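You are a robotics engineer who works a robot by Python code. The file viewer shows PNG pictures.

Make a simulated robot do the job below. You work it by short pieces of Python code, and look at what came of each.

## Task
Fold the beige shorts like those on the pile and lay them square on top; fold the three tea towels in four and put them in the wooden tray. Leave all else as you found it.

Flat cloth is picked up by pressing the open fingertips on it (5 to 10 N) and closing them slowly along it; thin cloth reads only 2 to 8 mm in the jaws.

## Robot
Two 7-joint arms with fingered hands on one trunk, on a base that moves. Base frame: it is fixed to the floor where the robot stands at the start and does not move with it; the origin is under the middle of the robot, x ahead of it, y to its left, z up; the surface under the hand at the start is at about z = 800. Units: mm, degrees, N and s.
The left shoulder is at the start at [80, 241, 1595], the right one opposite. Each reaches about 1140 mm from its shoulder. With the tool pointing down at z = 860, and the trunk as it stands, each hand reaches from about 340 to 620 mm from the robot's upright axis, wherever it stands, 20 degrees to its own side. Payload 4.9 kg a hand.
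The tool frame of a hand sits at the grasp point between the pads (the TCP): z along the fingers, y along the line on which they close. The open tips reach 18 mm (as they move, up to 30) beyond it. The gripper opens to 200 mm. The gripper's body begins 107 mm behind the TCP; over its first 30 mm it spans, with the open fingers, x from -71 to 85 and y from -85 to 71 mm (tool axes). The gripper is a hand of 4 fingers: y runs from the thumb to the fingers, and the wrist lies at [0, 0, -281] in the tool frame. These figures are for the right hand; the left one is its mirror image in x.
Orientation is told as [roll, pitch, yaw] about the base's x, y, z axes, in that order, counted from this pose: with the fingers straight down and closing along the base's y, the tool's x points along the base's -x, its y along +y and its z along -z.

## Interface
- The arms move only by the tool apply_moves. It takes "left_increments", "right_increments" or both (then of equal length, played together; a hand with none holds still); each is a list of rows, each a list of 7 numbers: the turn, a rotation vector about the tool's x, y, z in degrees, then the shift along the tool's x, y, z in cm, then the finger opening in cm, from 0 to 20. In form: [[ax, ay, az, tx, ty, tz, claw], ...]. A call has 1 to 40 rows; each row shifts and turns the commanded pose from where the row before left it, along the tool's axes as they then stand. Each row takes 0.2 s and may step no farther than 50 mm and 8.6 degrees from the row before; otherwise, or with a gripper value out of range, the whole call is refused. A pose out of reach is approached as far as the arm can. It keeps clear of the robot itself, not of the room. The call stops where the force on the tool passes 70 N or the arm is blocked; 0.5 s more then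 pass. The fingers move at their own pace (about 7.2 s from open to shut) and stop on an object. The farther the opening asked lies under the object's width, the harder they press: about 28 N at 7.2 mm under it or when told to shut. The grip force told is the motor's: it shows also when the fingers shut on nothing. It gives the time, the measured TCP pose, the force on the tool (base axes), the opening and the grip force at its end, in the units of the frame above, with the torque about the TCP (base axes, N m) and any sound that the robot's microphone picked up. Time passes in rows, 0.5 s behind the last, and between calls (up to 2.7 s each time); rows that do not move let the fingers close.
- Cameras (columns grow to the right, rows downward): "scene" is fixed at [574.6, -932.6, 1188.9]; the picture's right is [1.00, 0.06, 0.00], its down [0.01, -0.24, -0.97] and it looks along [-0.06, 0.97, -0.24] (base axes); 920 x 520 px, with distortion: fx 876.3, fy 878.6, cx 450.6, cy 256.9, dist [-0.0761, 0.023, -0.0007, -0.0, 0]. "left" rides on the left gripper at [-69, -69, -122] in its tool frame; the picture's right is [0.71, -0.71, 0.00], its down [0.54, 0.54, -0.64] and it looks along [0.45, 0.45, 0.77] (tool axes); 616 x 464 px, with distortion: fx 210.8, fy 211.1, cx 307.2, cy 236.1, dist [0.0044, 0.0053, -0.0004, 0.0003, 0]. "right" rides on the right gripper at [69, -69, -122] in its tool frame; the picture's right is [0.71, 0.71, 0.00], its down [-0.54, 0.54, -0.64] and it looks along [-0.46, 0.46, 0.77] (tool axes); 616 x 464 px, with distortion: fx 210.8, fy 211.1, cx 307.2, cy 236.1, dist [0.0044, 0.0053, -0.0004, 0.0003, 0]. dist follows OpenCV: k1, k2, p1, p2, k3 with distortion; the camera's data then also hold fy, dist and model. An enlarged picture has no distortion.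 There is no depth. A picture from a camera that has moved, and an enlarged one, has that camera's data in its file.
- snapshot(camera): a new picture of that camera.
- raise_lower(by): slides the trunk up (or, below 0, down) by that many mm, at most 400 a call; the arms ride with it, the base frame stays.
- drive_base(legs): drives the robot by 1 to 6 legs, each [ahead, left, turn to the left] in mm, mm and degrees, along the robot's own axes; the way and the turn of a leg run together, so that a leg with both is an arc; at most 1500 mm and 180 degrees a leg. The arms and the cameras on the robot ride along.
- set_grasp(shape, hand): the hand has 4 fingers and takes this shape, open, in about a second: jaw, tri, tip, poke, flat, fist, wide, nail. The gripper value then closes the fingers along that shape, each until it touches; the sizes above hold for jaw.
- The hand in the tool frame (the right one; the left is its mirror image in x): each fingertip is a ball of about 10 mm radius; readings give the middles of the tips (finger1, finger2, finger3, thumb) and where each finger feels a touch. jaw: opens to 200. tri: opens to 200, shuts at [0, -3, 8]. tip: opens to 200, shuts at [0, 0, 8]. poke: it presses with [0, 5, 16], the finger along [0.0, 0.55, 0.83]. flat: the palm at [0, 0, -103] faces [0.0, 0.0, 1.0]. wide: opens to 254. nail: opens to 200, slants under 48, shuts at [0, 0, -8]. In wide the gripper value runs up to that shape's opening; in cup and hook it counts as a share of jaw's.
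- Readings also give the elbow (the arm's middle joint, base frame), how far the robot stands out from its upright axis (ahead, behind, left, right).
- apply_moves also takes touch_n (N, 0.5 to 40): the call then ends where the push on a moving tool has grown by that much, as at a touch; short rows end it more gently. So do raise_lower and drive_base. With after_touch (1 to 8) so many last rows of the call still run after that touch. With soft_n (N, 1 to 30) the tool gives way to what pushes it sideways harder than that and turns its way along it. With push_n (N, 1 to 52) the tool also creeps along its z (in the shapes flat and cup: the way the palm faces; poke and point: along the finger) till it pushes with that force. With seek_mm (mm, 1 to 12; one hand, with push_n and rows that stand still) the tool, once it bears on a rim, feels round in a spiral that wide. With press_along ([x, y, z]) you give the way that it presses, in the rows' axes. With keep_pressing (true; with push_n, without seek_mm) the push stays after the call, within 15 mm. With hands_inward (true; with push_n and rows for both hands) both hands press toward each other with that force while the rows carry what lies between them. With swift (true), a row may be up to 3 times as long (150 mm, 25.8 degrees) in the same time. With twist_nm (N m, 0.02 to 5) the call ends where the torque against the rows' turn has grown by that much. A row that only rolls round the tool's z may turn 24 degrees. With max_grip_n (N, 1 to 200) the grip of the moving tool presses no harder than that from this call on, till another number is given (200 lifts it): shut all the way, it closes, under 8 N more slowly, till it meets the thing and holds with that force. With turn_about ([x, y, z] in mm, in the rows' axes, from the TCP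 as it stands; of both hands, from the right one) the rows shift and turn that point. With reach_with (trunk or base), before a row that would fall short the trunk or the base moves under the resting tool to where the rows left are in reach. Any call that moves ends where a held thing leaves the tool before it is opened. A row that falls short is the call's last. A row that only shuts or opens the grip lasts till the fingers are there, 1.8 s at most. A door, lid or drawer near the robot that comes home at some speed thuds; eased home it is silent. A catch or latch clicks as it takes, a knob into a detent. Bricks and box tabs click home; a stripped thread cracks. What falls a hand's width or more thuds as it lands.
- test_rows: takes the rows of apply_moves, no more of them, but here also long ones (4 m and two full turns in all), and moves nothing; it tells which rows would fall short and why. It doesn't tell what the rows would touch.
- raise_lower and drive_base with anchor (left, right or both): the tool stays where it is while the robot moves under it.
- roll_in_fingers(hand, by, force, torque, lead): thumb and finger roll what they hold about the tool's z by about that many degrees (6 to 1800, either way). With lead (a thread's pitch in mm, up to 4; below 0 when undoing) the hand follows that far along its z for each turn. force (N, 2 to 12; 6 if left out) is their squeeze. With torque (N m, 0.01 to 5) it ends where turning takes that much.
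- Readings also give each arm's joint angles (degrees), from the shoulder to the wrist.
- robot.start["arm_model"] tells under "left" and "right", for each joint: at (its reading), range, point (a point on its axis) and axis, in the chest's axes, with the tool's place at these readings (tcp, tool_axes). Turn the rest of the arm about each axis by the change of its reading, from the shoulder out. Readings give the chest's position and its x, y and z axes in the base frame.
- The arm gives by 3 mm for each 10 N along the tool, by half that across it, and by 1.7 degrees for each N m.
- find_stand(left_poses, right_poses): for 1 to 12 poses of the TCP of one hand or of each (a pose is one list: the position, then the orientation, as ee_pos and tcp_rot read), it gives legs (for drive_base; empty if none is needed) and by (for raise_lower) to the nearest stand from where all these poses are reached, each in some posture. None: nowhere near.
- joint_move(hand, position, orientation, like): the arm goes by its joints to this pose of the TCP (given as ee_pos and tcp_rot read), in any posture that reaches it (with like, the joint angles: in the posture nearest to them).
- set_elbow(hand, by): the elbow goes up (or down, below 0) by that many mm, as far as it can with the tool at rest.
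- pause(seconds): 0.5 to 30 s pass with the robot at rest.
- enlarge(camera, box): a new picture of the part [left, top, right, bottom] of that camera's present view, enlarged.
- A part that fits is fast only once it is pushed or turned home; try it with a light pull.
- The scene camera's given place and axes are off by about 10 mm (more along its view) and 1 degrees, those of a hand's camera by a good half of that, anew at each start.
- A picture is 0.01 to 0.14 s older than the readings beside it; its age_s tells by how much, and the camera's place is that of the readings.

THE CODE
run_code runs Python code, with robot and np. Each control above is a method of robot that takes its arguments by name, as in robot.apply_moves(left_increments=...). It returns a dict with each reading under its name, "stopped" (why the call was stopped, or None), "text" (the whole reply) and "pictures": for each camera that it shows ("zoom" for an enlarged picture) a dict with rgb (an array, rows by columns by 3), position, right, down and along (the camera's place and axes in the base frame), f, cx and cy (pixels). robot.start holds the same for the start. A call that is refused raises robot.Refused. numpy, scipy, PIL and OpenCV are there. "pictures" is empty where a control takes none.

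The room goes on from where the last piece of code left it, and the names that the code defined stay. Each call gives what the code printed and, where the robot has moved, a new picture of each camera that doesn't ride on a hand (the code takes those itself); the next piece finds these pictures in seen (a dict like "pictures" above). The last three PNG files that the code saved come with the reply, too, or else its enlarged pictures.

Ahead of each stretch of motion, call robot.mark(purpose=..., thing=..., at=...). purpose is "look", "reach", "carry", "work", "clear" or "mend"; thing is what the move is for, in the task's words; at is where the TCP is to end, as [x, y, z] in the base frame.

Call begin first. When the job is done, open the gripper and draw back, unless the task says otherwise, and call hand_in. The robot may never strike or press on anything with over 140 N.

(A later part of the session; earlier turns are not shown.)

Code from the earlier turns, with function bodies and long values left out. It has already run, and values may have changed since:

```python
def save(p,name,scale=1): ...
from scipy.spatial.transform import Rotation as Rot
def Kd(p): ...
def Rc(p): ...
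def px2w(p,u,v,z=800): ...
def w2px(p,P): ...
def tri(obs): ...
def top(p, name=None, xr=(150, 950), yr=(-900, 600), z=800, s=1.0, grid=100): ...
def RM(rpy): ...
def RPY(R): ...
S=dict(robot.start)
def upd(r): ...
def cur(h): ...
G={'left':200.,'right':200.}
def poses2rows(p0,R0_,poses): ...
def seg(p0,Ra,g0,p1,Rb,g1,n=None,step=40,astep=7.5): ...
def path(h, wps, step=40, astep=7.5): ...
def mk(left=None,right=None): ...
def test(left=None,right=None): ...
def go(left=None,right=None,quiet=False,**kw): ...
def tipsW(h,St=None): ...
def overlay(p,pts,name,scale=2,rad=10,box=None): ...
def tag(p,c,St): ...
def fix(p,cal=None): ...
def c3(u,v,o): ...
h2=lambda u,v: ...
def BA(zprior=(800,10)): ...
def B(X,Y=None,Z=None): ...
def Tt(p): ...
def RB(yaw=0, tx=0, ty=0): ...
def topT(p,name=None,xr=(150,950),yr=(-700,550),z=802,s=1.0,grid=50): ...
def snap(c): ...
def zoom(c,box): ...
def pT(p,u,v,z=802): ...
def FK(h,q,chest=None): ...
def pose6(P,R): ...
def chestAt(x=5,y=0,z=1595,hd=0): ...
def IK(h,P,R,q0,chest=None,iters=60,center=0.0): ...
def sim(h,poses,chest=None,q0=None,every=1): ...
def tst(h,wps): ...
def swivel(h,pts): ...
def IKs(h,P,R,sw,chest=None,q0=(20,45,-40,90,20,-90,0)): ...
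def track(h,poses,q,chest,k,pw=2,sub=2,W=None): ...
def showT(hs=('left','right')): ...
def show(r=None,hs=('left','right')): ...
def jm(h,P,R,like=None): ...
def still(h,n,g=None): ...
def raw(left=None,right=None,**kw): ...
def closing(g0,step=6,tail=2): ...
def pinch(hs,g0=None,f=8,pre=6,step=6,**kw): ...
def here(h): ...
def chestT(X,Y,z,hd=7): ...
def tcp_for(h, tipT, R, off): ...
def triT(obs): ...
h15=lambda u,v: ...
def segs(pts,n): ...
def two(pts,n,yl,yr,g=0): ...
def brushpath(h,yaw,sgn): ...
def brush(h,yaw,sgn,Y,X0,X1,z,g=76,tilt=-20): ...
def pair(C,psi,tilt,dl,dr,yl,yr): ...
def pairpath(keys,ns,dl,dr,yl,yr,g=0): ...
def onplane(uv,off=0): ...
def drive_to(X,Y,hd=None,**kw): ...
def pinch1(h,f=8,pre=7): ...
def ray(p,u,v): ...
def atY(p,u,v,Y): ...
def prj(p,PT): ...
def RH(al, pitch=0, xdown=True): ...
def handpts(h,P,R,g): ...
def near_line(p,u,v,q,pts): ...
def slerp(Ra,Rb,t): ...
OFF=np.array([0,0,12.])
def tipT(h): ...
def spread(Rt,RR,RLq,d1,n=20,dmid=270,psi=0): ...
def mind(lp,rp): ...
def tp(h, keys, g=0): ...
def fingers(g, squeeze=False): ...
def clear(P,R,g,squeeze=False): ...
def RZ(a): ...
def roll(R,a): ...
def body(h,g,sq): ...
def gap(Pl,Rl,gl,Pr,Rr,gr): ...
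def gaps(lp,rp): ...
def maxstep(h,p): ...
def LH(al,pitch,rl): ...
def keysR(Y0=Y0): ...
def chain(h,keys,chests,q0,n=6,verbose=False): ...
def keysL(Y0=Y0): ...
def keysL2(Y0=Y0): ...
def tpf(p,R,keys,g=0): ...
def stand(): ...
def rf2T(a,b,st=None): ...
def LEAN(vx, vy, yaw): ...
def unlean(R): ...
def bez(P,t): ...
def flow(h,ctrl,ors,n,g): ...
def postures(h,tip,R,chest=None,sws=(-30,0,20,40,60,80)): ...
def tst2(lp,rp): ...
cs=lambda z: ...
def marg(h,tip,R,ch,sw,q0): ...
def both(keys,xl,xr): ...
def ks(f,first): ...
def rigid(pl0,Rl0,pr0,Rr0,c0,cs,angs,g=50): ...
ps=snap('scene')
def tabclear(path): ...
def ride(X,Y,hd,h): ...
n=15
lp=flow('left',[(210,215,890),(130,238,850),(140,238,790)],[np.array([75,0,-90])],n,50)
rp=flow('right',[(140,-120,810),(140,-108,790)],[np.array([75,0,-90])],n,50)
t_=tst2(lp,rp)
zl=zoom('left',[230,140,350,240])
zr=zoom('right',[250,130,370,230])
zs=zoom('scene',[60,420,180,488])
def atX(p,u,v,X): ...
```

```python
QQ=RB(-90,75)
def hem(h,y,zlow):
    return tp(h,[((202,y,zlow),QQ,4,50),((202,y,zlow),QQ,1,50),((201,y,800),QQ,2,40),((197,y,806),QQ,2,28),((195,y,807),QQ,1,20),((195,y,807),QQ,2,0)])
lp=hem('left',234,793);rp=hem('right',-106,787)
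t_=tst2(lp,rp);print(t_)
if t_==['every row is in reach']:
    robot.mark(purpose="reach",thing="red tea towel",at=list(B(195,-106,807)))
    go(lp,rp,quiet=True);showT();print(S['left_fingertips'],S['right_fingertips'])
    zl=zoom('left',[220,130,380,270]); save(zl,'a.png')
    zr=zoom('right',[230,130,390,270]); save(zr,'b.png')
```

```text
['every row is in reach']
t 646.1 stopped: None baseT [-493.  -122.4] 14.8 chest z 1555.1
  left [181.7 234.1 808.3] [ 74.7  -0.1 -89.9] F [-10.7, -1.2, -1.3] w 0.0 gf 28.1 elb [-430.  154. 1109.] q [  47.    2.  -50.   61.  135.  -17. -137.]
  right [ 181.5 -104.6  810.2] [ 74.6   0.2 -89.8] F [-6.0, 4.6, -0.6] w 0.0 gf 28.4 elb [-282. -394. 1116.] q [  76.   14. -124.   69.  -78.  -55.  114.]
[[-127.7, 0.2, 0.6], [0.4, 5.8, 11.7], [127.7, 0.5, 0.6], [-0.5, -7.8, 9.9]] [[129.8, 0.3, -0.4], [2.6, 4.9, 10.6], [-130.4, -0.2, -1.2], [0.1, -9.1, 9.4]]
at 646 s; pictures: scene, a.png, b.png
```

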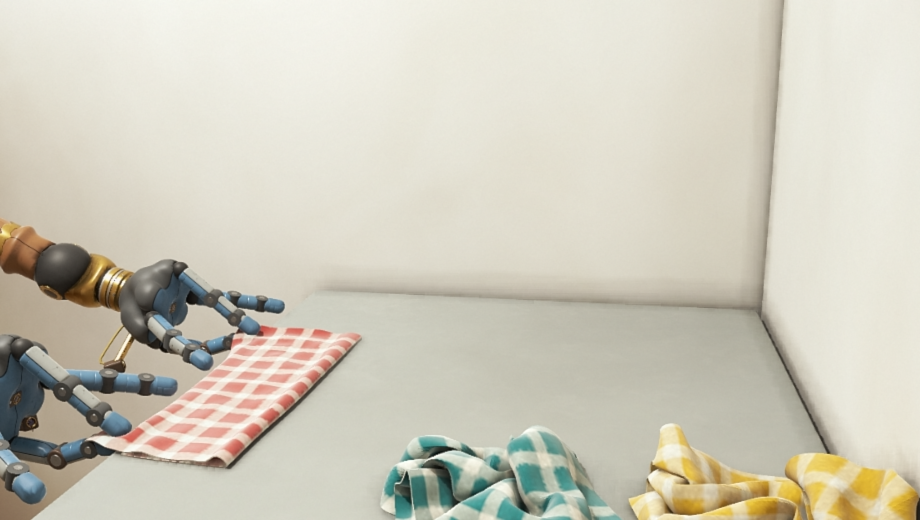

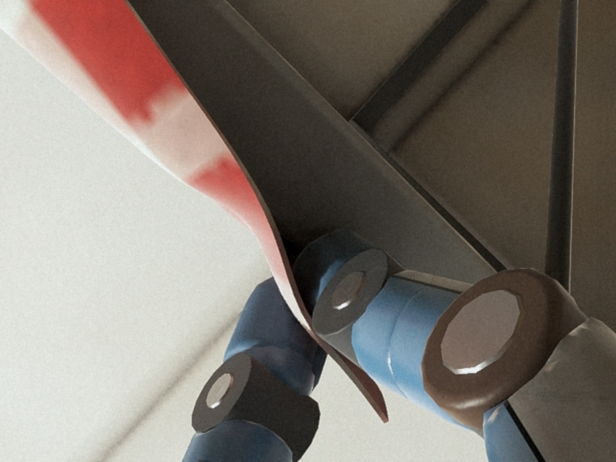

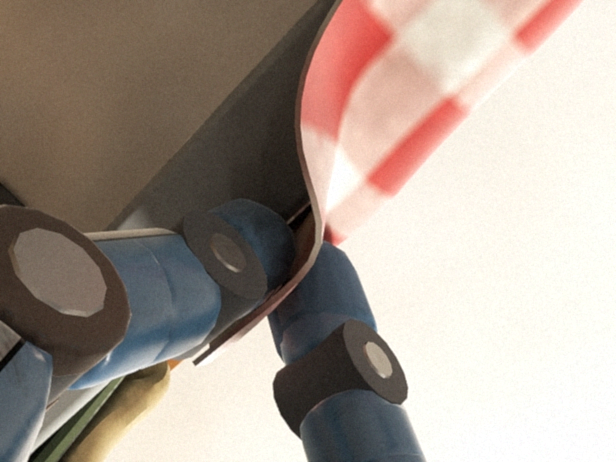

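```python
robot.mark(purpose="mend",thing="red tea towel",at=list(B(195,-106,957)))
upd(robot.raise_lower(by=150)); showT(); print(S['left_fingertips'],S['right_fingertips'])
def back(tip,R,X,Y,hd):
    # pose at the present stand that becomes (tip,R) after driving to X,Y,hd
    x,y,h0=stand();M=Rot.from_euler('z',h0-hd,degrees=True).as_matrix()
    return M@(np.array(tip,float)-[X,Y,0])+[x,y,0],RZ(h0-hd)@R
SL=(-148,-262,45)
tl,Rl=back((184,20,1115),RB(0,8,12),*SL);tr,Rr=back((522,20,1115),RB(0,0,15),*SL)
print(tl,tr,unlean(Rl),unlean(Rr))
def line2(n,cen,angs,ol,orr,d=338):
    # two hands on a line: centre by bezier, heading of the line (right->left) by bezier
    l0=tipT('left');r0=tipT('right');c0=(l0+r0)/2;a0=np.degrees(np.arctan2(*(l0-r0)[[1,0]]))%360
    o0l=np.array(unlean(cur('left')[1]));o0r=np.array(unlean(cur('right')[1]));lp=[];rp=[]
    for i in range(1,n+1):
        t=i/n;c=bez([c0]+cen,t);a=np.radians(bez([[a0]]+[[x] for x in angs],t)[0]);w=np.array([np.cos(a),np.sin(a),0])*d/2
        for out,p,o in((lp,c+w,bez([o0l]+ol,t)),(rp,c-w,bez([o0r]+orr,t))):
            R=RB(o[2],o[0],o[1]);out.append((B(p)-R@OFF,R,0))
    return lp,rp
a1=np.degrees(np.arctan2(*(tl-tr)[[1,0]]))
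lp,rp=line2(24,[(230,64,1130),(200,20,1130),(tl+tr)/2],[90,100,a1],[np.array([35,0,-88]),np.array([20,0,-75]),np.array(unlean(Rl))],[np.array([35,0,-88]),np.array([20,5,-75]),np.array(unlean(Rr))])
print(tst2(lp,rp),min(gaps(lp,rp)),maxstep('left',lp),maxstep('right',rp));sim('left',lp,every=6);sim('right',rp,every=6)
```

```text
t 648.8 stopped: None baseT [-493.  -122.4] 14.8 chest z 1704.5
  left [183.9 234.1 960. ] [ 75.   -0.1 -90. ] F [-1.5, -1.0, -0.7] w 0.0 gf 27.8 elb [-430.  153. 1259.] q [  43.    2.  -46.   62.  134.  -17. -137.]
  right [ 183.3 -105.4  959.7] [ 74.7   0.2 -89.9] F [-4.1, 4.3, 0.7] w 0.0 gf 28.3 elb [-282. -394. 1265.] q [  76.   14. -125.   69.  -78.  -55.  114.]
[[-115.9, 0.3, 7.1], [0.4, 5.8, 11.7], [116.1, -0.2, 7.1], [-0.5, -7.8, 9.9]] [[116.7, 1.1, 5.7], [2.6, 4.9, 10.6], [-115.5, 0.2, 5.8], [0.1, -9.1, 9.4]]
[ -64.2  -45.7 1115. ] [ 228.  -215.7 1115. ] (np.float64(12.950437775192524), np.float64(6.34713805040261), np.float64(-30.2)) (np.float64(7.545299199453585), np.float64(12.96412202930567), np.float64(-30.199999999999992))
['every row is in reach'] 55 (41, np.float64(5.4)) (22, np.float64(5.5))
left [188. 233. 982.] err 0 0 q [ 47.   0. -48.  70.  88. -13. -93.] elbT [-438.  142. 1257.]
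left [ 190.  220. 1076.] err 0 0 q [ 46.   4. -53.  95.  10. -52.  -4.] elbT [-422.  164. 1260.]
left [ 146.  179. 1121.] err 0 0 q [ 39.   9. -54. 104.   6. -80.  19.] elbT [-394.  190. 1267.]
left [  47.   90. 1132.] err 0 0 q [ 33.   2. -57. 114.  -4. -97.  43.] elbT [-428.  137. 1258.]
left [ -67.  -47. 1127.] err 0 0 q [  27.   -9.  -67.  119.  -20. -105.   77.] elbT [-493.   67. 1260.]
right [ 188. -105.  982.] err 0 0 q [  80.   16. -127.   78.  -67.  -53.  103.] elbT [-282. -412. 1269.]
right [ 210. -118. 1076.] err 0 0 q [  79.   20. -113.  103.  -19.  -66.   53.] elbT [-261. -439. 1278.]
right [ 225. -150. 1121.] err 0 0 q [ 66.  26. -91. 106.   9. -82.  31.] elbT [-198. -459. 1303.]
right [ 235. -192. 1132.] err 0 0 q [ 64.  37. -87. 102.  32. -85.  10.] elbT [-146. -510. 1348.]
right [ 226. -218. 1127.] err 0 0 q [ 66.  43. -89.  98.  48. -82. -16.] elbT [-129. -546. 1380.]
at 649 s; pictures: scene
```

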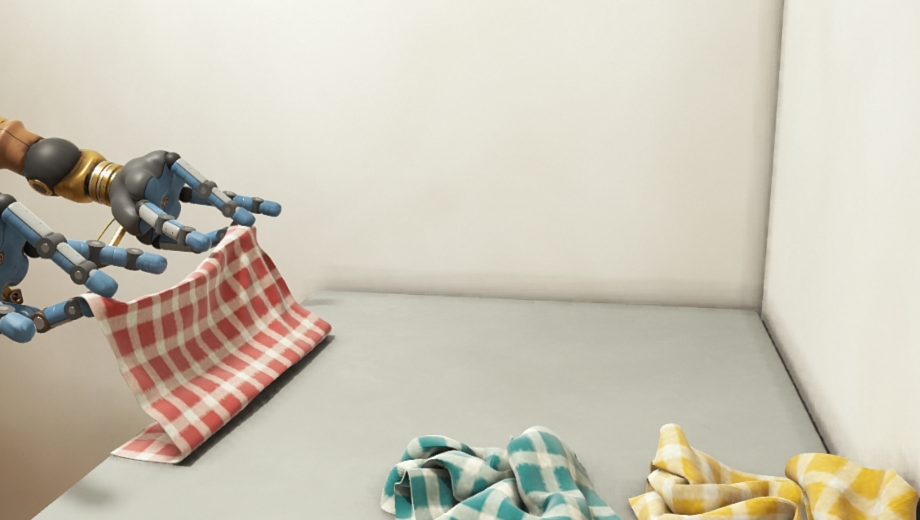

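```python
lp,rp=line2(26,[(235,64,1130),(205,20,1130),(tl+tr)/2],[90,100,a1],[np.array([35,0,-88]),np.array([20,0,-75]),np.array(unlean(Rl))],[np.array([35,0,-88]),np.array([20,5,-75]),np.array(unlean(Rr))],d=339)
robot.mark(purpose="mend",thing="red tea towel",at=list(B(522,20,1115)))
go(lp,rp,quiet=True); print(S.get('stopped'),S['left_fingertips'],S['right_fingertips'])
if S.get('stopped') is None:
    drive_to(*SL); print(tipT('left'),tipT('right'),S['left_fingertips'],S['right_fingertips'])
```

```text
None [[-115.9, 0.3, 7.1], [2.2, 8.2, 12.8], [116.1, -0.2, 7.1], [0.0, -6.0, 8.9]] [[116.7, 1.1, 5.7], [6.7, 6.1, 10.3], [-115.5, 0.2, 5.8], [0.8, -5.7, 8.1]]
t 659.0 stopped: None baseT [-147.8 -260.6] 44.4 chest z 1704.6
  left [ 188.    10.8 1127.4] [12.1 -7.6 -1.4] F [-0.4, 0.0, -0.2] w 0.0 gf 27.8 elb [-242. -108. 1262.] q [  28.  -10.  -67.  120.  -21. -105.   76.]
  right [ 526.4    6.3 1127.1] [15.2  0.1 -0.5] F [-3.0, -0.8, 1.2] w 0.0 gf 27.9 elb [ 377. -458. 1377.] q [ 67.  43. -89. 100.  47. -83. -16.]
[ 189.6   13.3 1115.8] [ 526.4    9.4 1115.5] [[-115.9, 0.3, 7.1], [2.5, 7.4, 11.6], [116.1, -0.2, 7.1], [0.0, -6.0, 8.9]] [[116.7, 1.1, 5.7], [8.9, 4.8, 11.1], [-115.5, 0.2, 5.8], [0.2, -4.5, 8.0]]
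at 659 s; pictures: scene
```

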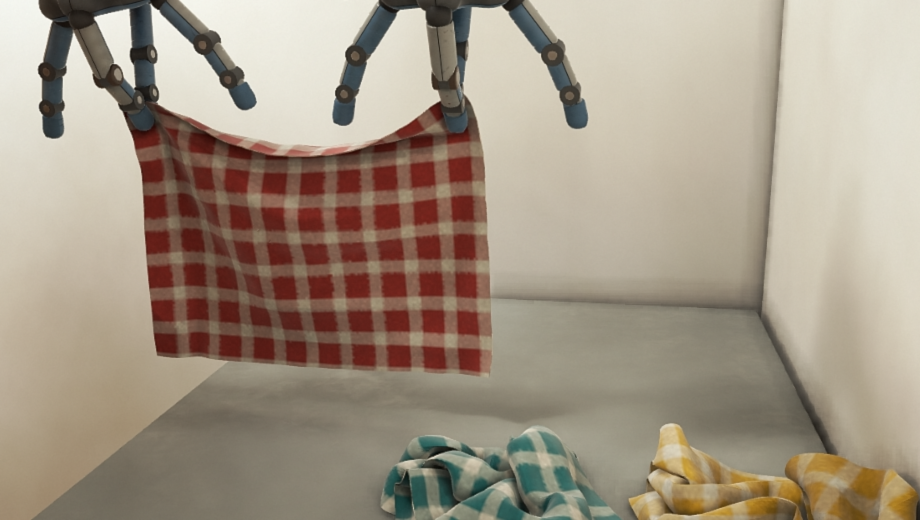

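```python
zs=zoom('scene',[90,70,550,390]); save(zs,'a.png')
pl=snap('left'); save(pl,'b.png'); pr=snap('right'); save(pr,'c.png')
```

```text
at 661 s; pictures: a.png, b.png, c.png
```

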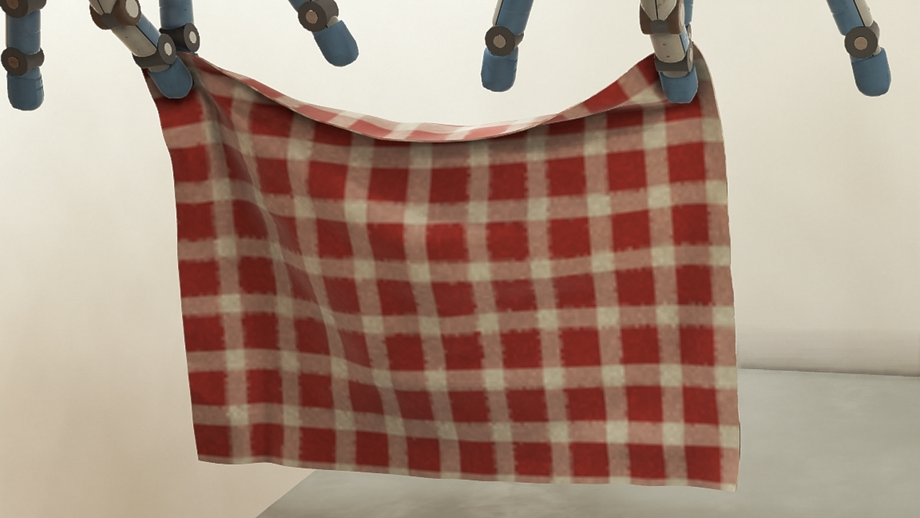

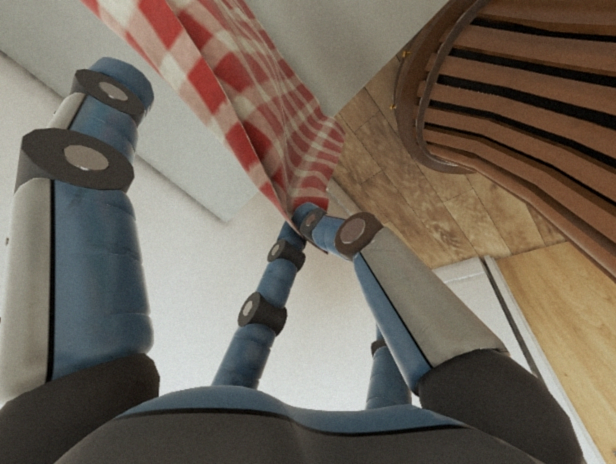

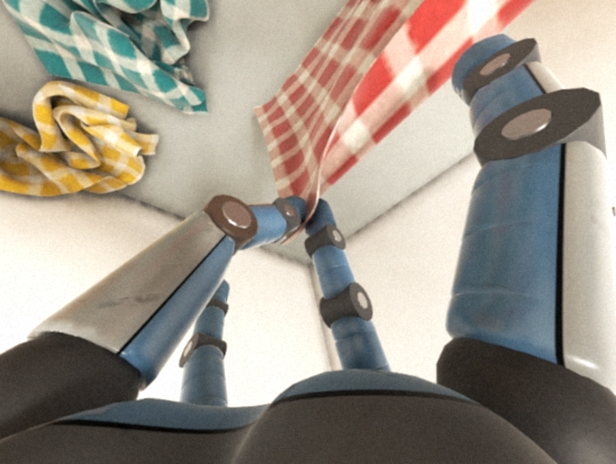

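```python
lp,rp=both([(20,1075,RB(0,5,12),RB(0,0,15),3),(58,1042,RB(0,3,13),RB(0,0,16),3),(200,932,RB(0,0,15),RB(0,0,20),10)],181,521)
t_=tst2(lp,rp);print(t_,min(gaps(lp,rp)))
if t_==['every row is in reach']:
    robot.mark(purpose="work",thing="red tea towel",at=list(B(521,200,932)))
    go(lp,rp,quiet=True); showT(); print(S['left_fingertips'],S['right_fingertips'])
    zs=zoom('scene',[130,190,550,440]); save(zs,'a.png')
    pl=snap('left'); save(pl,'b.png'); pr=snap('right'); save(pr,'c.png')
```

```text
['every row is in reach'] 57
t 665.3 stopped: None baseT [-148.  -260.6] 44.4 chest z 1704.6
  left [179.5 198.8 943.8] [15.   0.   0.1] F [-1.2, 0.0, 1.5] w 0.0 gf 28.0 elb [-216.   -7. 1259.] q [ 32.   2. -58.  89. -12. -85.  72.]
  right [521.3 197.2 942.6] [19.8 -0.1  0. ] F [-2.4, -1.4, 1.2] w 0.0 gf 28.4 elb [ 361. -245. 1382.] q [ 26.  42. -75.  49.  53. -51. -24.]
[[-115.9, 0.3, 7.1], [2.5, 7.4, 11.6], [116.1, -0.2, 7.1], [0.0, -6.0, 8.9]] [[116.7, 1.1, 5.7], [8.9, 4.8, 11.1], [-115.5, 0.2, 5.8], [0.3, -6.4, 8.5]]
at 666 s; pictures: scene, a.png, b.png, c.png
```

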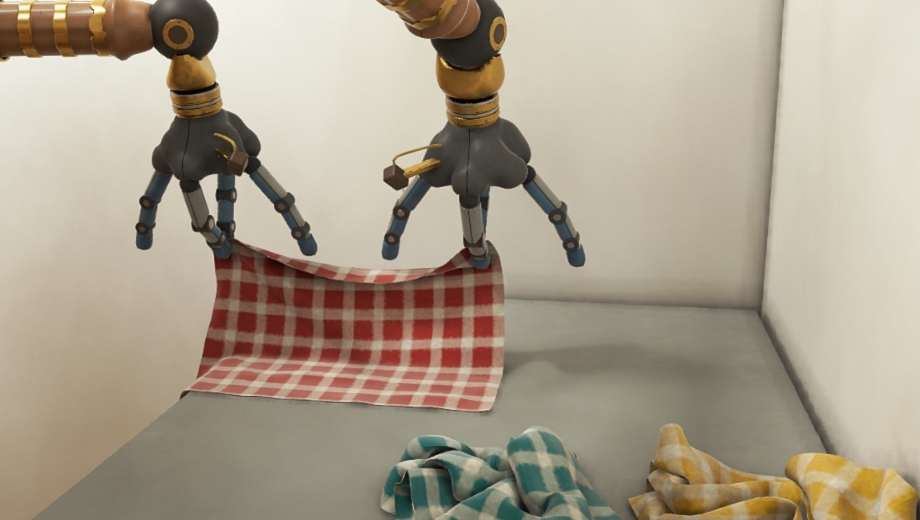

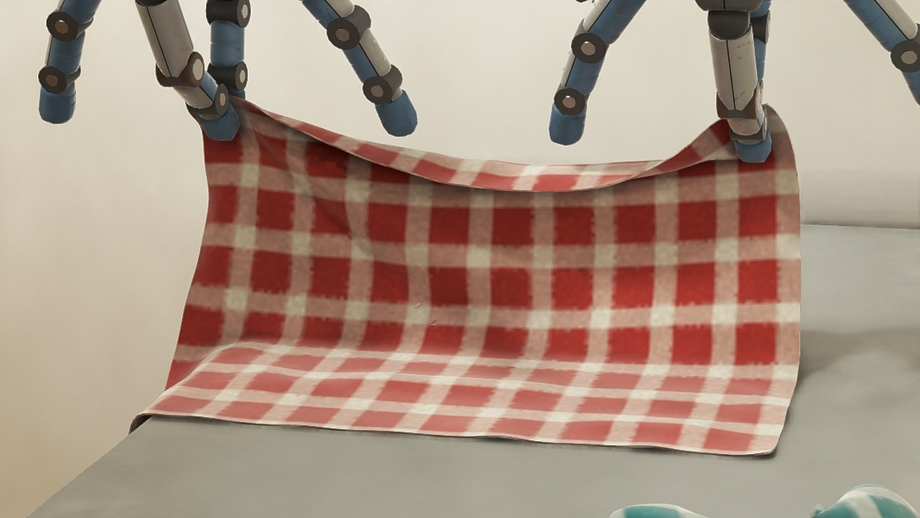

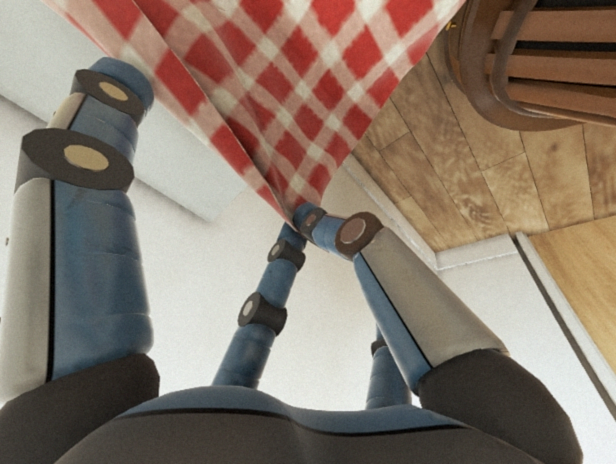

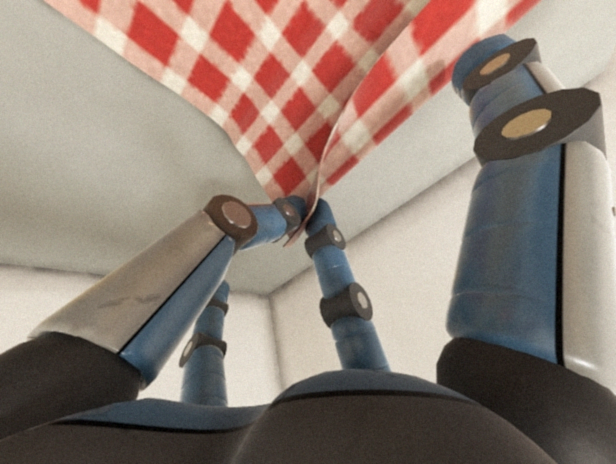

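```python
print(pT(zs,773,454).round())
for uv in [(150,414),(250,420),(400,432),(600,445),(720,453)]: print(pT(zs,*uv,804).round())
print(pT(zs,797,385).round(),pT(pr,115,45).round(),pT(pr,175,100).round(), atY(zs,131,433,25).round())
print(tipT('left'),tipT('right'))
print('corner B',triT([(zs,768,105),(pr,284,244)]))
print('sag',atY(zs,520,163,198).round(),atY(zs,520,191,165).round())
```

```text
[556.  39. 802.]
[205.  30. 804.]
[264.  32. 804.]
[352.  30. 804.]
[464.  31. 804.]
[529.  31. 804.]
[556. 140. 802.] [553.  76. 802.] [562. 119. 802.] [195.  25. 794.]
[179.5 201.9 932.2] [521.3 201.3 931.3]
corner B (array([531., 186., 958.]), array([0.1, 0.1]))
sag [375. 198. 914.] [384. 165. 905.]
at 666 s; pictures: none, as the robot has not moved
```

```python
KS=[(168,912,24,2),(138,902,30,2),(108,878,35,3),(89,852,38,2),(83,830,38,2)]
lp=tp('left',[((x,y,z),RB(0,0,ty),n) for x,(y,z,ty,n) in zip((183,186,189,190,190),KS)])
rp=tp('right',[((x,y+2,z),RB(0,0,ty),n) for x,(y,z,ty,n) in zip((526,530,533,534,534),KS)])
t_=tst2(lp,rp);print(t_,min(gaps(lp,rp)))
if t_==['every row is in reach']:
    robot.mark(purpose="work",thing="red tea towel",at=list(B(534,85,830)))
    go(lp,rp,quiet=True); showT(); print(S['left_fingertips'],S['right_fingertips'])
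    zs=zoom('scene',[130,270,550,440]); save(zs,'a.png')
    pl=snap('left'); save(pl,'b.png'); pr=snap('right'); save(pr,'c.png')
```

```text
['every row is in reach'] 59
t 668.9 stopped: None baseT [-148.  -260.7] 44.4 chest z 1704.7
  left [190.1  74.6 839.2] [37.9 -0.2 -0.1] F [0.3, -0.3, 2.5] w 0.0 gf 27.8 elb [-155.   14. 1271.] q [  1.  13. -72.  61. -23. -82. 120.]
  right [533.7  77.7 839.3] [38.2  0.  -0.1] F [-1.3, -1.2, 1.0] w 0.0 gf 27.7 elb [ 305. -333. 1320.] q [ 42.  29. -70.  41.  78. -34. -73.]
[[-115.9, 0.3, 7.1], [2.5, 7.4, 11.6], [116.1, -0.2, 7.1], [0.9, -7.0, 8.6]] [[116.7, 1.1, 5.7], [9.1, 4.0, 10.1], [-115.5, 0.2, 5.8], [0.3, -6.4, 8.5]]
at 669 s; pictures: scene, a.png, b.png, c.png
```

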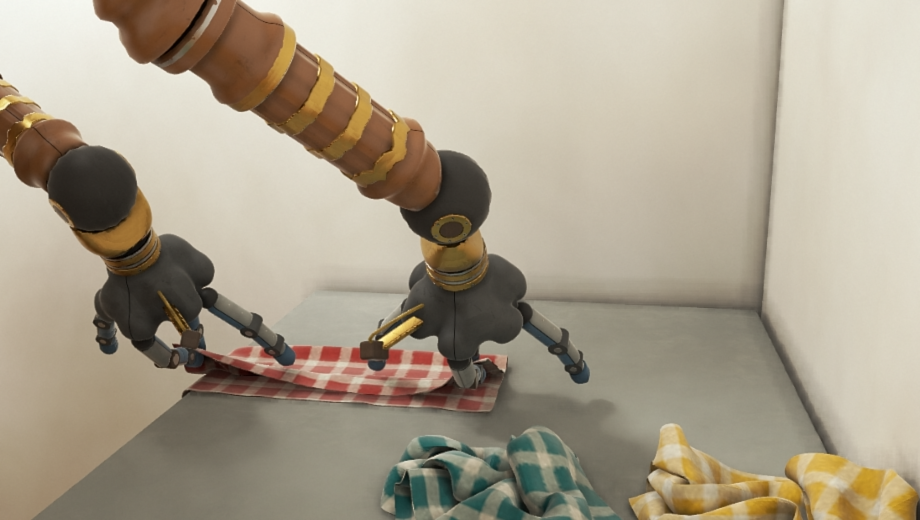

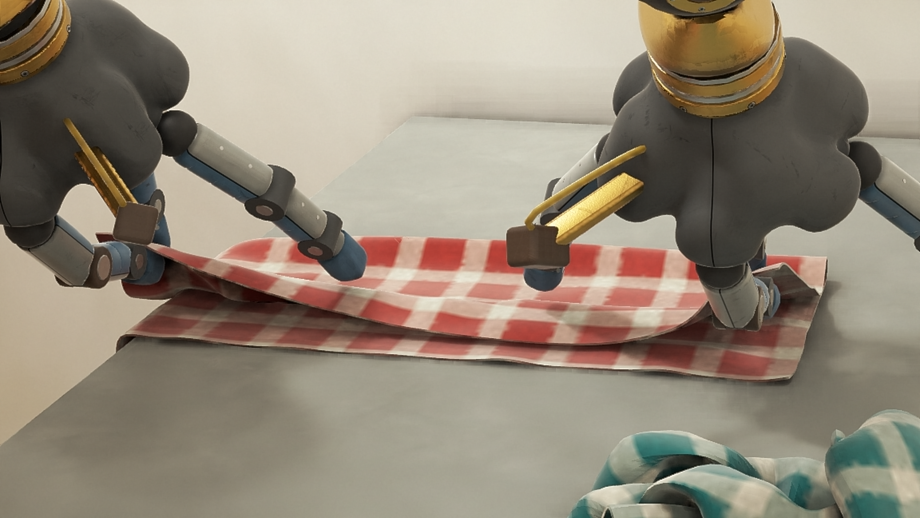

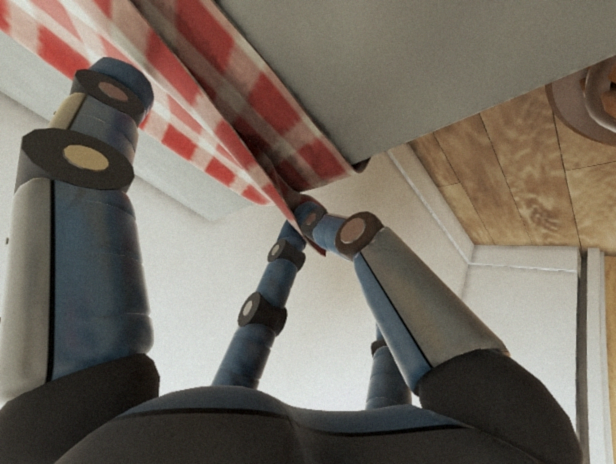

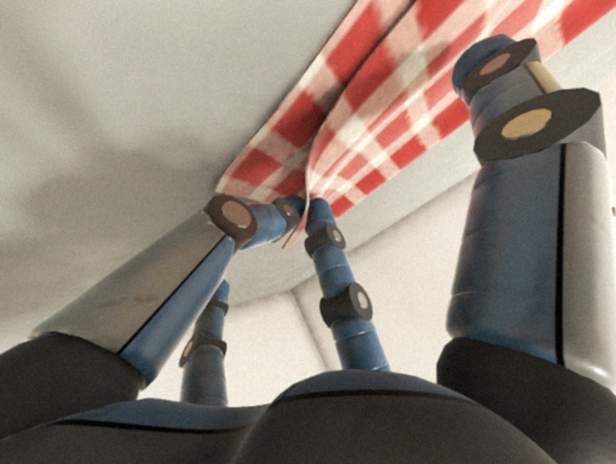

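```python
z2=zoom('scene',[460,345,540,415]); save(z2,'a.png')
z3=zoom('scene',[170,330,300,405]); save(z3,'b.png')
zr=zoom('right',[280,60,480,240]); save(zr,'c.png')
```

```text
at 669 s; pictures: a.png, b.png, c.png
```

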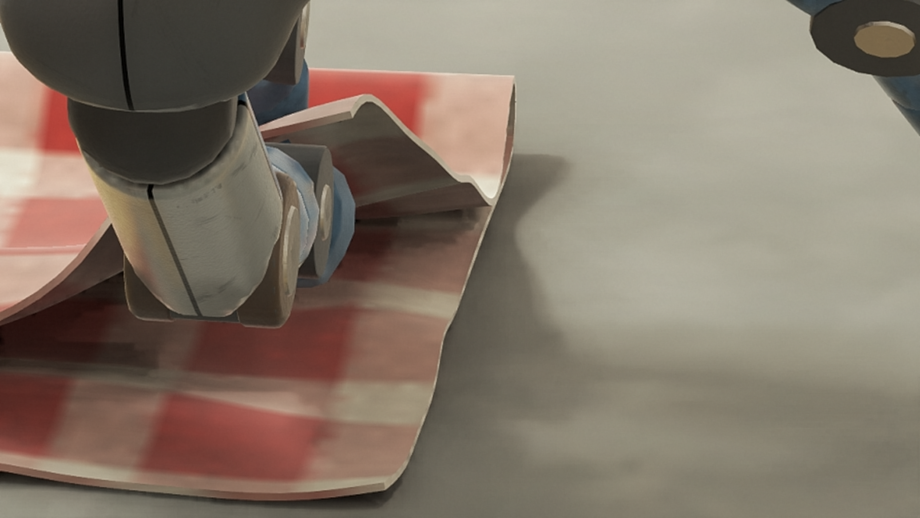

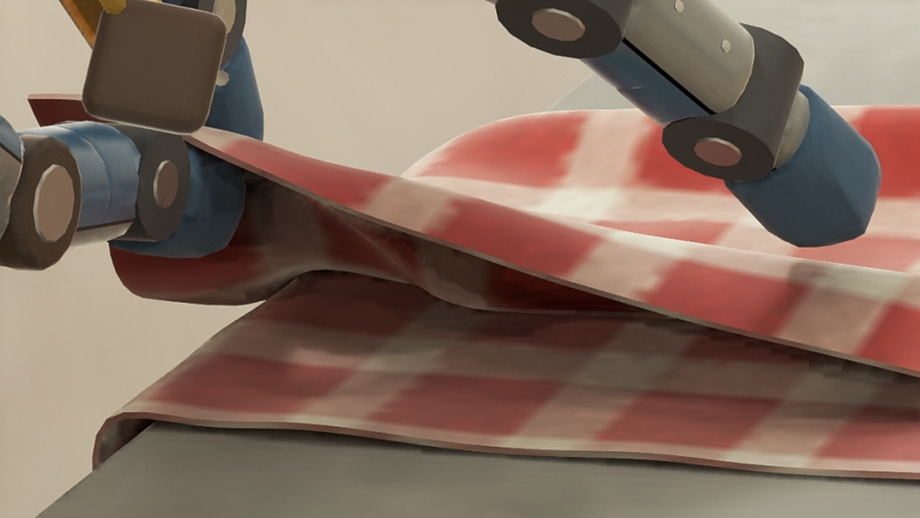

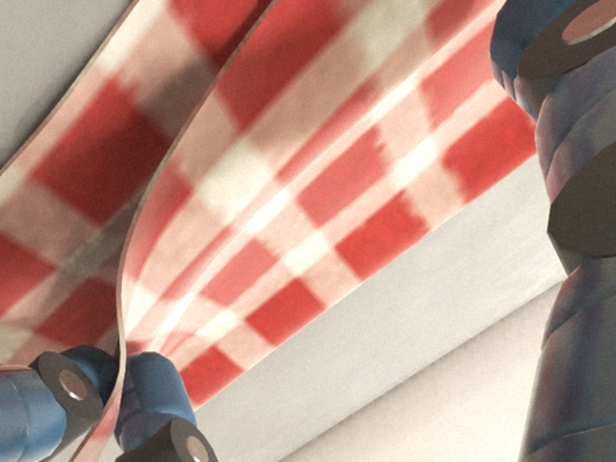

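```python
print(pT(z2,513,150).round(),pT(z2,513,135).round(),[pT(z2,514,76,z).round() for z in (810,815,820)],pT(z2,388,490).round())
print(near_line(zr,330,307,zs,[(560,243),(700,250),(827,257)]))
for z in (808,812,816): print(z,pT(zr,330,307,z).round(),pT(zr,500,180,z).round(),pT(zs,700,250,z).round(),pT(zs,560,243,z).round(),pT(zs,300,237,z).round())
print('edge mid',pT(zs,560,346,808).round(),pT(zr,270,2,808).round(),pT(zs,560,366,804).round())
```

```text
[556. 181. 802.] [555. 189. 802.] [array([554., 196., 810.]), array([556., 182., 815.]), array([558., 168., 820.])] [556.  38. 802.]
(np.float64(0.0024214328645814406), array([478., 202., 808.]))
808 [478. 200. 808.] [408. 200. 808.] [479. 200. 808.] [394. 199. 808.] [236. 183. 808.]
812 [478. 189. 812.] [410. 189. 812.] [481. 189. 812.] [397. 188. 812.] [241. 173. 812.]
816 [478. 178. 816.] [413. 178. 816.] [483. 178. 816.] [400. 177. 816.] [245. 162. 816.]
edge mid [435.  46. 808.] [451.  53. 808.] [439.  30. 804.]
at 669 s; pictures: none, as the robot has not moved
```

```python
lp=tp('left',[((190,62,829),RB(0,0,40),3)]);rp=tp('right',[((535,65,829),RB(0,0,40),3)])
go(lp,rp,quiet=True)
robot.mark(purpose="clear",thing="red tea towel",at=list(B(535,20,880)))
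raw(left=still('left',3,16),right=still('right',3,16)); print(S['left_fingertips'],S['right_fingertips'])
zs=zoom('scene',[130,270,550,440]); save(zs,'a.png')
pl=snap('left'); save(pl,'b.png'); pr=snap('right'); save(pr,'c.png')
```

```text
t 671.8 stopped: None baseT [-148.  -260.6] 44.4 chest z 1704.7
  left [189.9  54.4 837.9] [40.2  0.4 -0.1] F [-0.2, 0.9, 2.0] w 15.6 gf 0.1 elb [-134.   10. 1276.] q [ -7.  15. -71.  57. -20. -84. 125.]
  right [535.1  56.9 839. ] [40.1  0.  -0.1] F [-2.2, 0.0, 2.2] w 16.9 gf 0.1 elb [ 295. -351. 1312.] q [ 47.  27. -70.  43.  79. -35. -78.]
[[-145.7, 0.0, -13.4], [0.3, 17.9, 8.6], [146.6, -0.1, -12.4], [0.6, -18.8, 8.3]] [[146.4, 0.7, -13.0], [-0.7, 18.1, 8.1], [-141.6, 0.2, -8.5], [-0.5, -18.1, 8.5]]
at 672 s; pictures: scene, a.png, b.png, c.png
```

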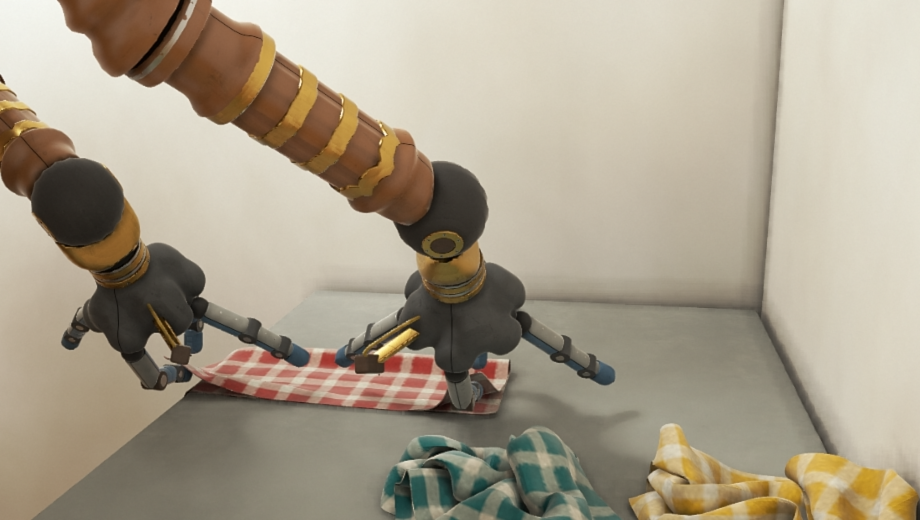

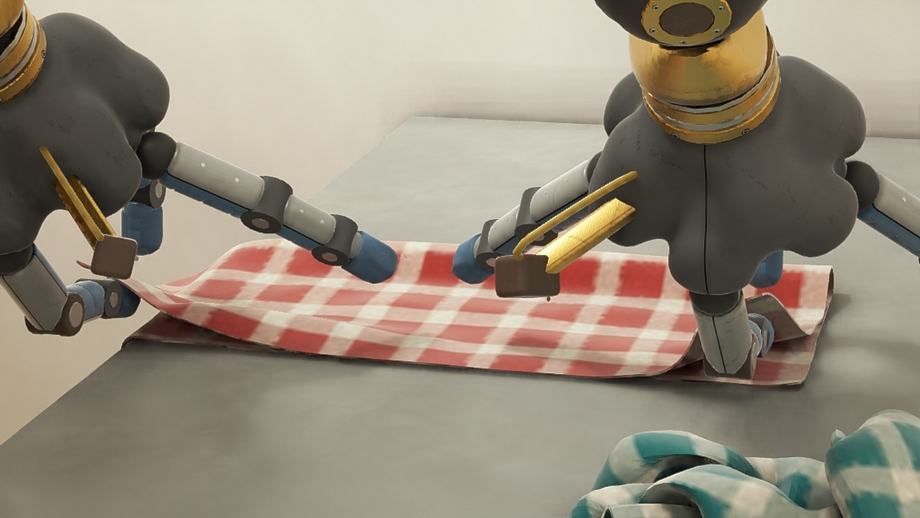

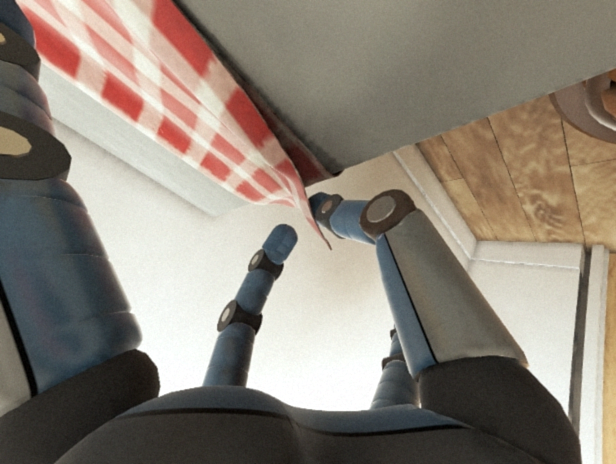

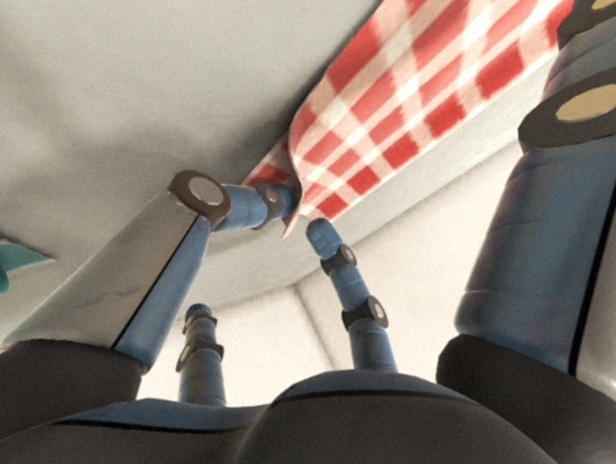

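```python
l0=tipT('left');r0=tipT('right')
lp=tp('left',[(l0+[-20,-32,3],cur('left')[1],3),(l0+[-35,-45,70],RB(-10,10,20),5)],16)
rp=tp('right',[(r0+[18,-32,5],cur('right')[1],3),(r0+[15,-35,85],RB(10,0,18),5)],16)
print(tst2(lp,rp))
go(lp,rp,quiet=True); showT()
zs=zoom('scene',[150,310,550,430]); save(zs,'a.png')
zr=zoom('right',[230,0,600,230]); topT(zr,'b.png',xr=(140,620),yr=(-30,300),z=805,s=2.0)
zl=zoom('left',[20,0,400,250]); topT(zl,'c.png',xr=(140,620),yr=(-30,300),z=805,s=2.0)
```

```text
['every row is in reach']
t 674.5 stopped: None baseT [-148.1 -260.6] 44.4 chest z 1704.9
  left [151.7  13.2 910.2] [ 21.5  -6.3 -11.3] F [-0.3, 0.3, -0.8] w 15.6 gf 0.1 elb [-299. -140. 1269.] q [  9. -17. -44.  94. -31. -69.  76.]
  right [549.6  26.5 925.4] [17.7 -3.   9.5] F [-0.6, -1.8, 1.5] w 16.9 gf 0.2 elb [ 344. -392. 1343.] q [ 56.  36. -86.  67.  47. -58. -42.]
at 675 s; pictures: scene, a.png, b.png, c.png
```

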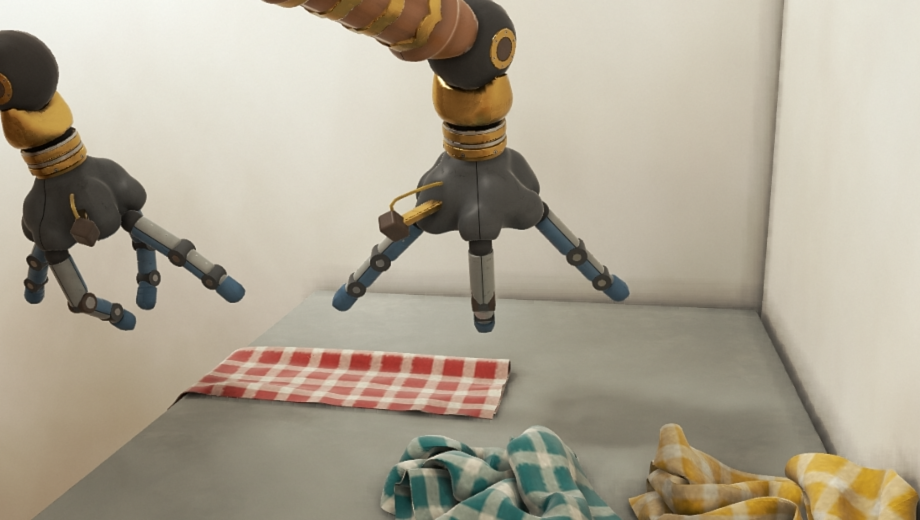

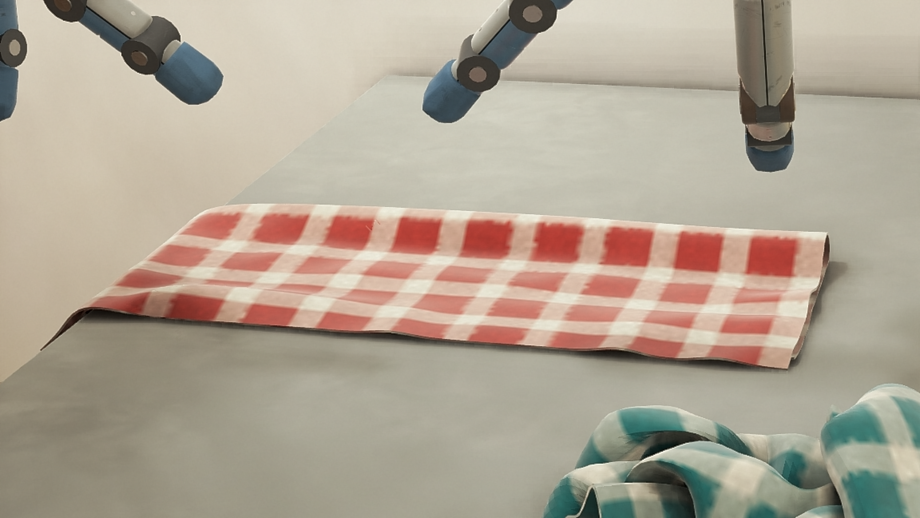

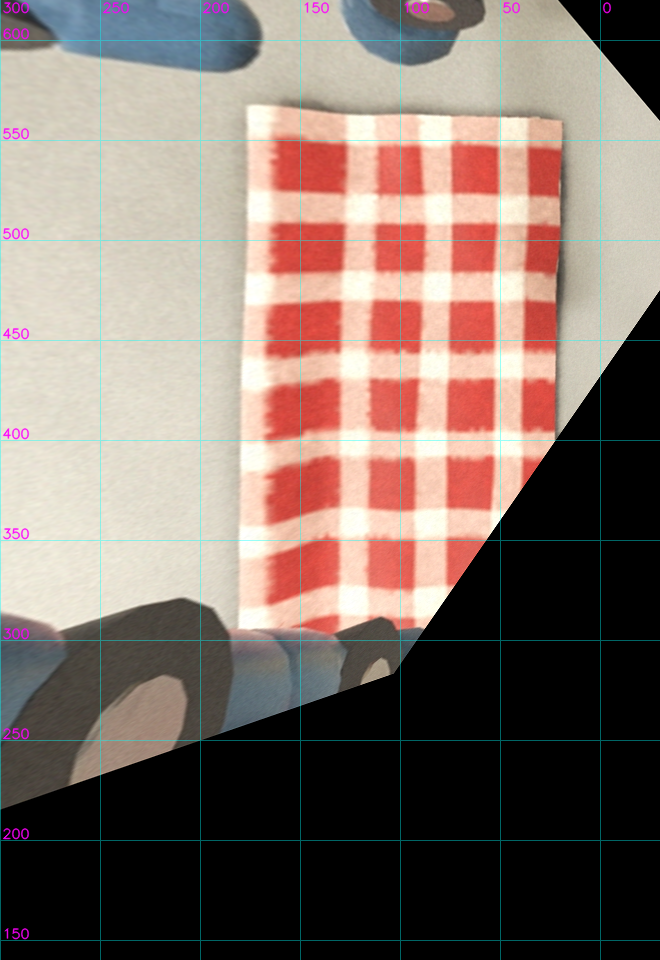

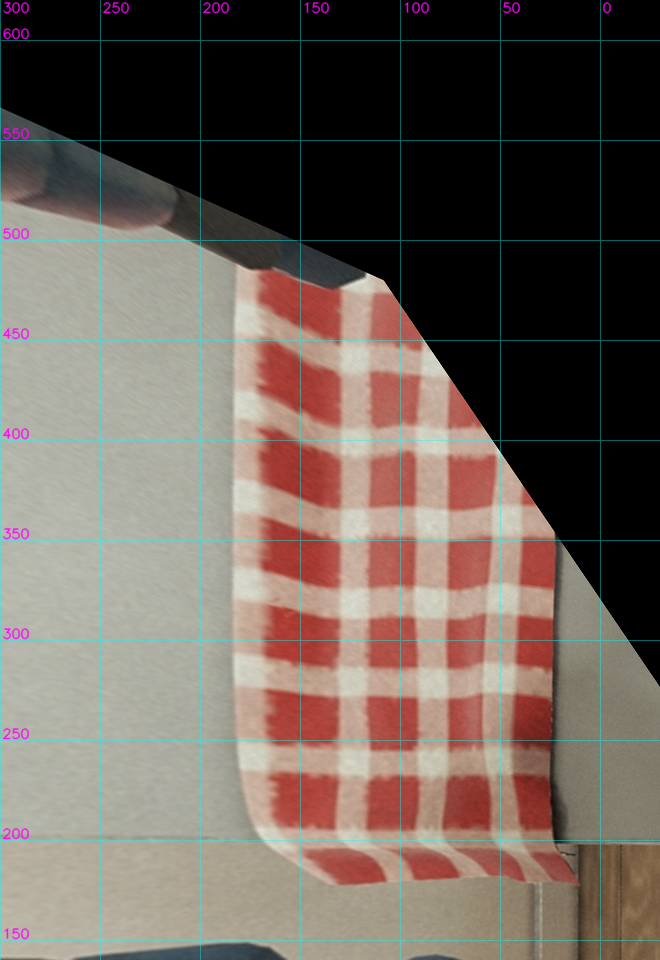

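```python
def fj(g):
    pts=[]
    for a in (0,90,180,270):
        e=np.array([np.cos(np.radians(a)),np.sin(np.radians(a)),0]);k=np.array([0,0,1.])
        t=e*(g/2+10)+8*k;j=e*(57+0.42*g)-42*k;b=e*55-100*k
        pts+=[t+(j-t)*s for s in np.linspace(0,1,6)]+[j+(b-j)*s for s in(.33,.66,1)]
    return np.array(pts)
def tabj(path,gs=None):
    m=999
    for i,(P,R,g) in enumerate(path):
        W=Tt(np.array(P)+fj(g if gs is None else gs[i])@R.T)
        m=min(m,np.linalg.norm(np.maximum(0,np.stack([204-W[:,0],W[:,2]-806],1)),axis=1).min()-12)
    return round(m)
x,y,h0=stand();ST=(80,-320,0)
k0=(tipT('left'),cur('left')[1])
keys=[k0,((120,96,885),RB(45,75)),((120,96,790),RB(45,75)),((195,96,806),RB(45,75)),((280,96,980),RB(45,55)),((340,96,1200),RB(45,45))]
c1=chestT(x,y,1705,h0);c2=chestT(x,y,1610,h0)
print(chain('left',keys,[c1,c1,c2,c2,c2,c2],S['left_joint angles'],n=8,verbose=True))
for ST in [(80,-320,0),(60,-300,-15)]:
    c3=chestT(ST[0],ST[1],1610,ST[2])
    M=Rot.from_euler('z',ST[2]-h0,degrees=True).as_matrix();p=M@(np.array([340,96,1200.])-[x,y,0])+[ST[0],ST[1],0];print('rides to',p.round())
    k2=[(p,RZ(ST[2]-h0)@RB(45,45)),((718,-430,1195),RB(-45,0,-40)),((718,-630,985),RB(-45,0,-22)),((718,-470,835),RB(-45,0,-38))]
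    print(chain('left',k2,[c3]*4,(40,10,-50,105,10,-100,100),n=8,verbose=True))
```

```text
left [  9. -16. -45.  93. -31. -70.  77.] [-297. -130. 1267.]
    left [  4. -20.   2.  67. 107. -51.   2.] [-338. -118. 1270.]
    left [  4. -20.   2.  67. 107. -51.   2.] [-338. -118. 1175.]
    left [  4. -16.  -6.  68. 109. -43.   5.] [-315.  -99. 1169.]
    left [ -2. -17. -14. 109.  29. -47.  93.] [-323. -103. 1170.]
    left [ -4.   5. -23. 126.  14. -87. 123.] [-193.    3. 1168.]
(0, 21)
rides to [ 678. -407. 1200.]
    left [ 26.   8. -56. 126.  15. -86. 128.] [ 248.  -71. 1171.]
    left [ 22.  34. -53. 100.  59. -90.  94.] [ 418.   -7. 1254.]
    left [-13.  46. -57.  56.  50. -68.  99.] [ 475. -189. 1317.]
    left [  6.  29. -54.  51.  63. -54.  62.] [ 399.  -85. 1233.]
(0, 21)
rides to [ 615. -539. 1200.]
    left [ 26.   8. -56. 126.  15. -86. 128.] [ 286. -103. 1171.]
    left [ 36.  27. -48. 107.  54. -96.  93.] [ 417.  -34. 1223.]
    left [  4.  39. -54.  66.  43. -73. 102.] [ 486. -177. 1281.]
    left [ 26.  22. -52.  61.  54. -58.  64.] [ 388.  -81. 1205.]
(0, 19)
at 675 s; pictures: none, as the robot has not moved
```

```python
robot.mark(purpose="reach",thing="red tea towel",at=list(B(130,96,790)))
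upd(robot.set_grasp(shape='jaw',hand='left')); G['left']=200; showT(['left']); print(S['left_fingertips'])
ST=(80,-320,0)
tr,Rr=back((440,-620,1175),RB(-28,27,9),*ST);print(tr,unlean(Rr))
n=20
lp=flow('left',[(110,60,930),(120,96,885)],[np.array([75,0,45])],n,74)
rp=flow('right',[(480,-60,1100),tr],[np.array(unlean(Rr))],n,30)
gs=[max(74,200-5.6*i) for i in range(n)]
t_=tst2(lp,rp);print(t_,tabj(lp,gs),maxstep('left',lp),maxstep('right',rp));sim('right',rp,every=10)
if t_==['every row is in reach'] and tabj(lp,gs)>15:
    go(lp,rp,quiet=True);upd(robot.raise_lower(by=-95));showT();print(S['left_fingertips'])
    pl=snap('left'); save(pl,'b.png')
```

```text
t 675.4 stopped: None baseT [-148.  -260.7] 44.4 chest z 1704.9
  left [152.   13.2 910.1] [ 21.5  -6.3 -11.3] F [-0.2, 0.2, -0.7] w 190.3 gf 0.1 elb [-298. -139. 1269.] q [  9. -17. -44.  94. -31. -69.  76.]
[[-111.7, 0.4, 8.2], [-0.1, 107.4, 10.0], [111.5, -0.1, 8.5], [-0.3, -107.6, 8.9]]
[ 319.1 -223.1 1175. ] (np.float64(12.993792285465435), np.float64(25.32116431055615), np.float64(16.39999999999999))
['right hand would fall short: row 20 (row 20: joint 3, 4 at its end (1 is at the shoulder); short by 4.0 mm and 0.0 degrees; the last pose is in reach with the trunk moved by 50.0 mm; with reach_with the robot looks for a place from which the rows are in reach)'] 77 (7, np.float64(4.7)) (24, np.float64(0.9))
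right [542.  17. 944.] err 0 0 q [ 60.  35. -88.  72.  45. -60. -41.] elbT [ 339. -410. 1339.]
right [ 444.  -96. 1096.] err 0 0 q [ 103.   38. -118.  118.   34.  -74.  -34.] elbT [ 248. -582. 1340.]
right [ 316. -228. 1186.] err 17 2 q [ 102.   76. -142.  144.   19.  -54.    2.] elbT [ 328. -728. 1563.]
at 676 s; pictures: scene
```

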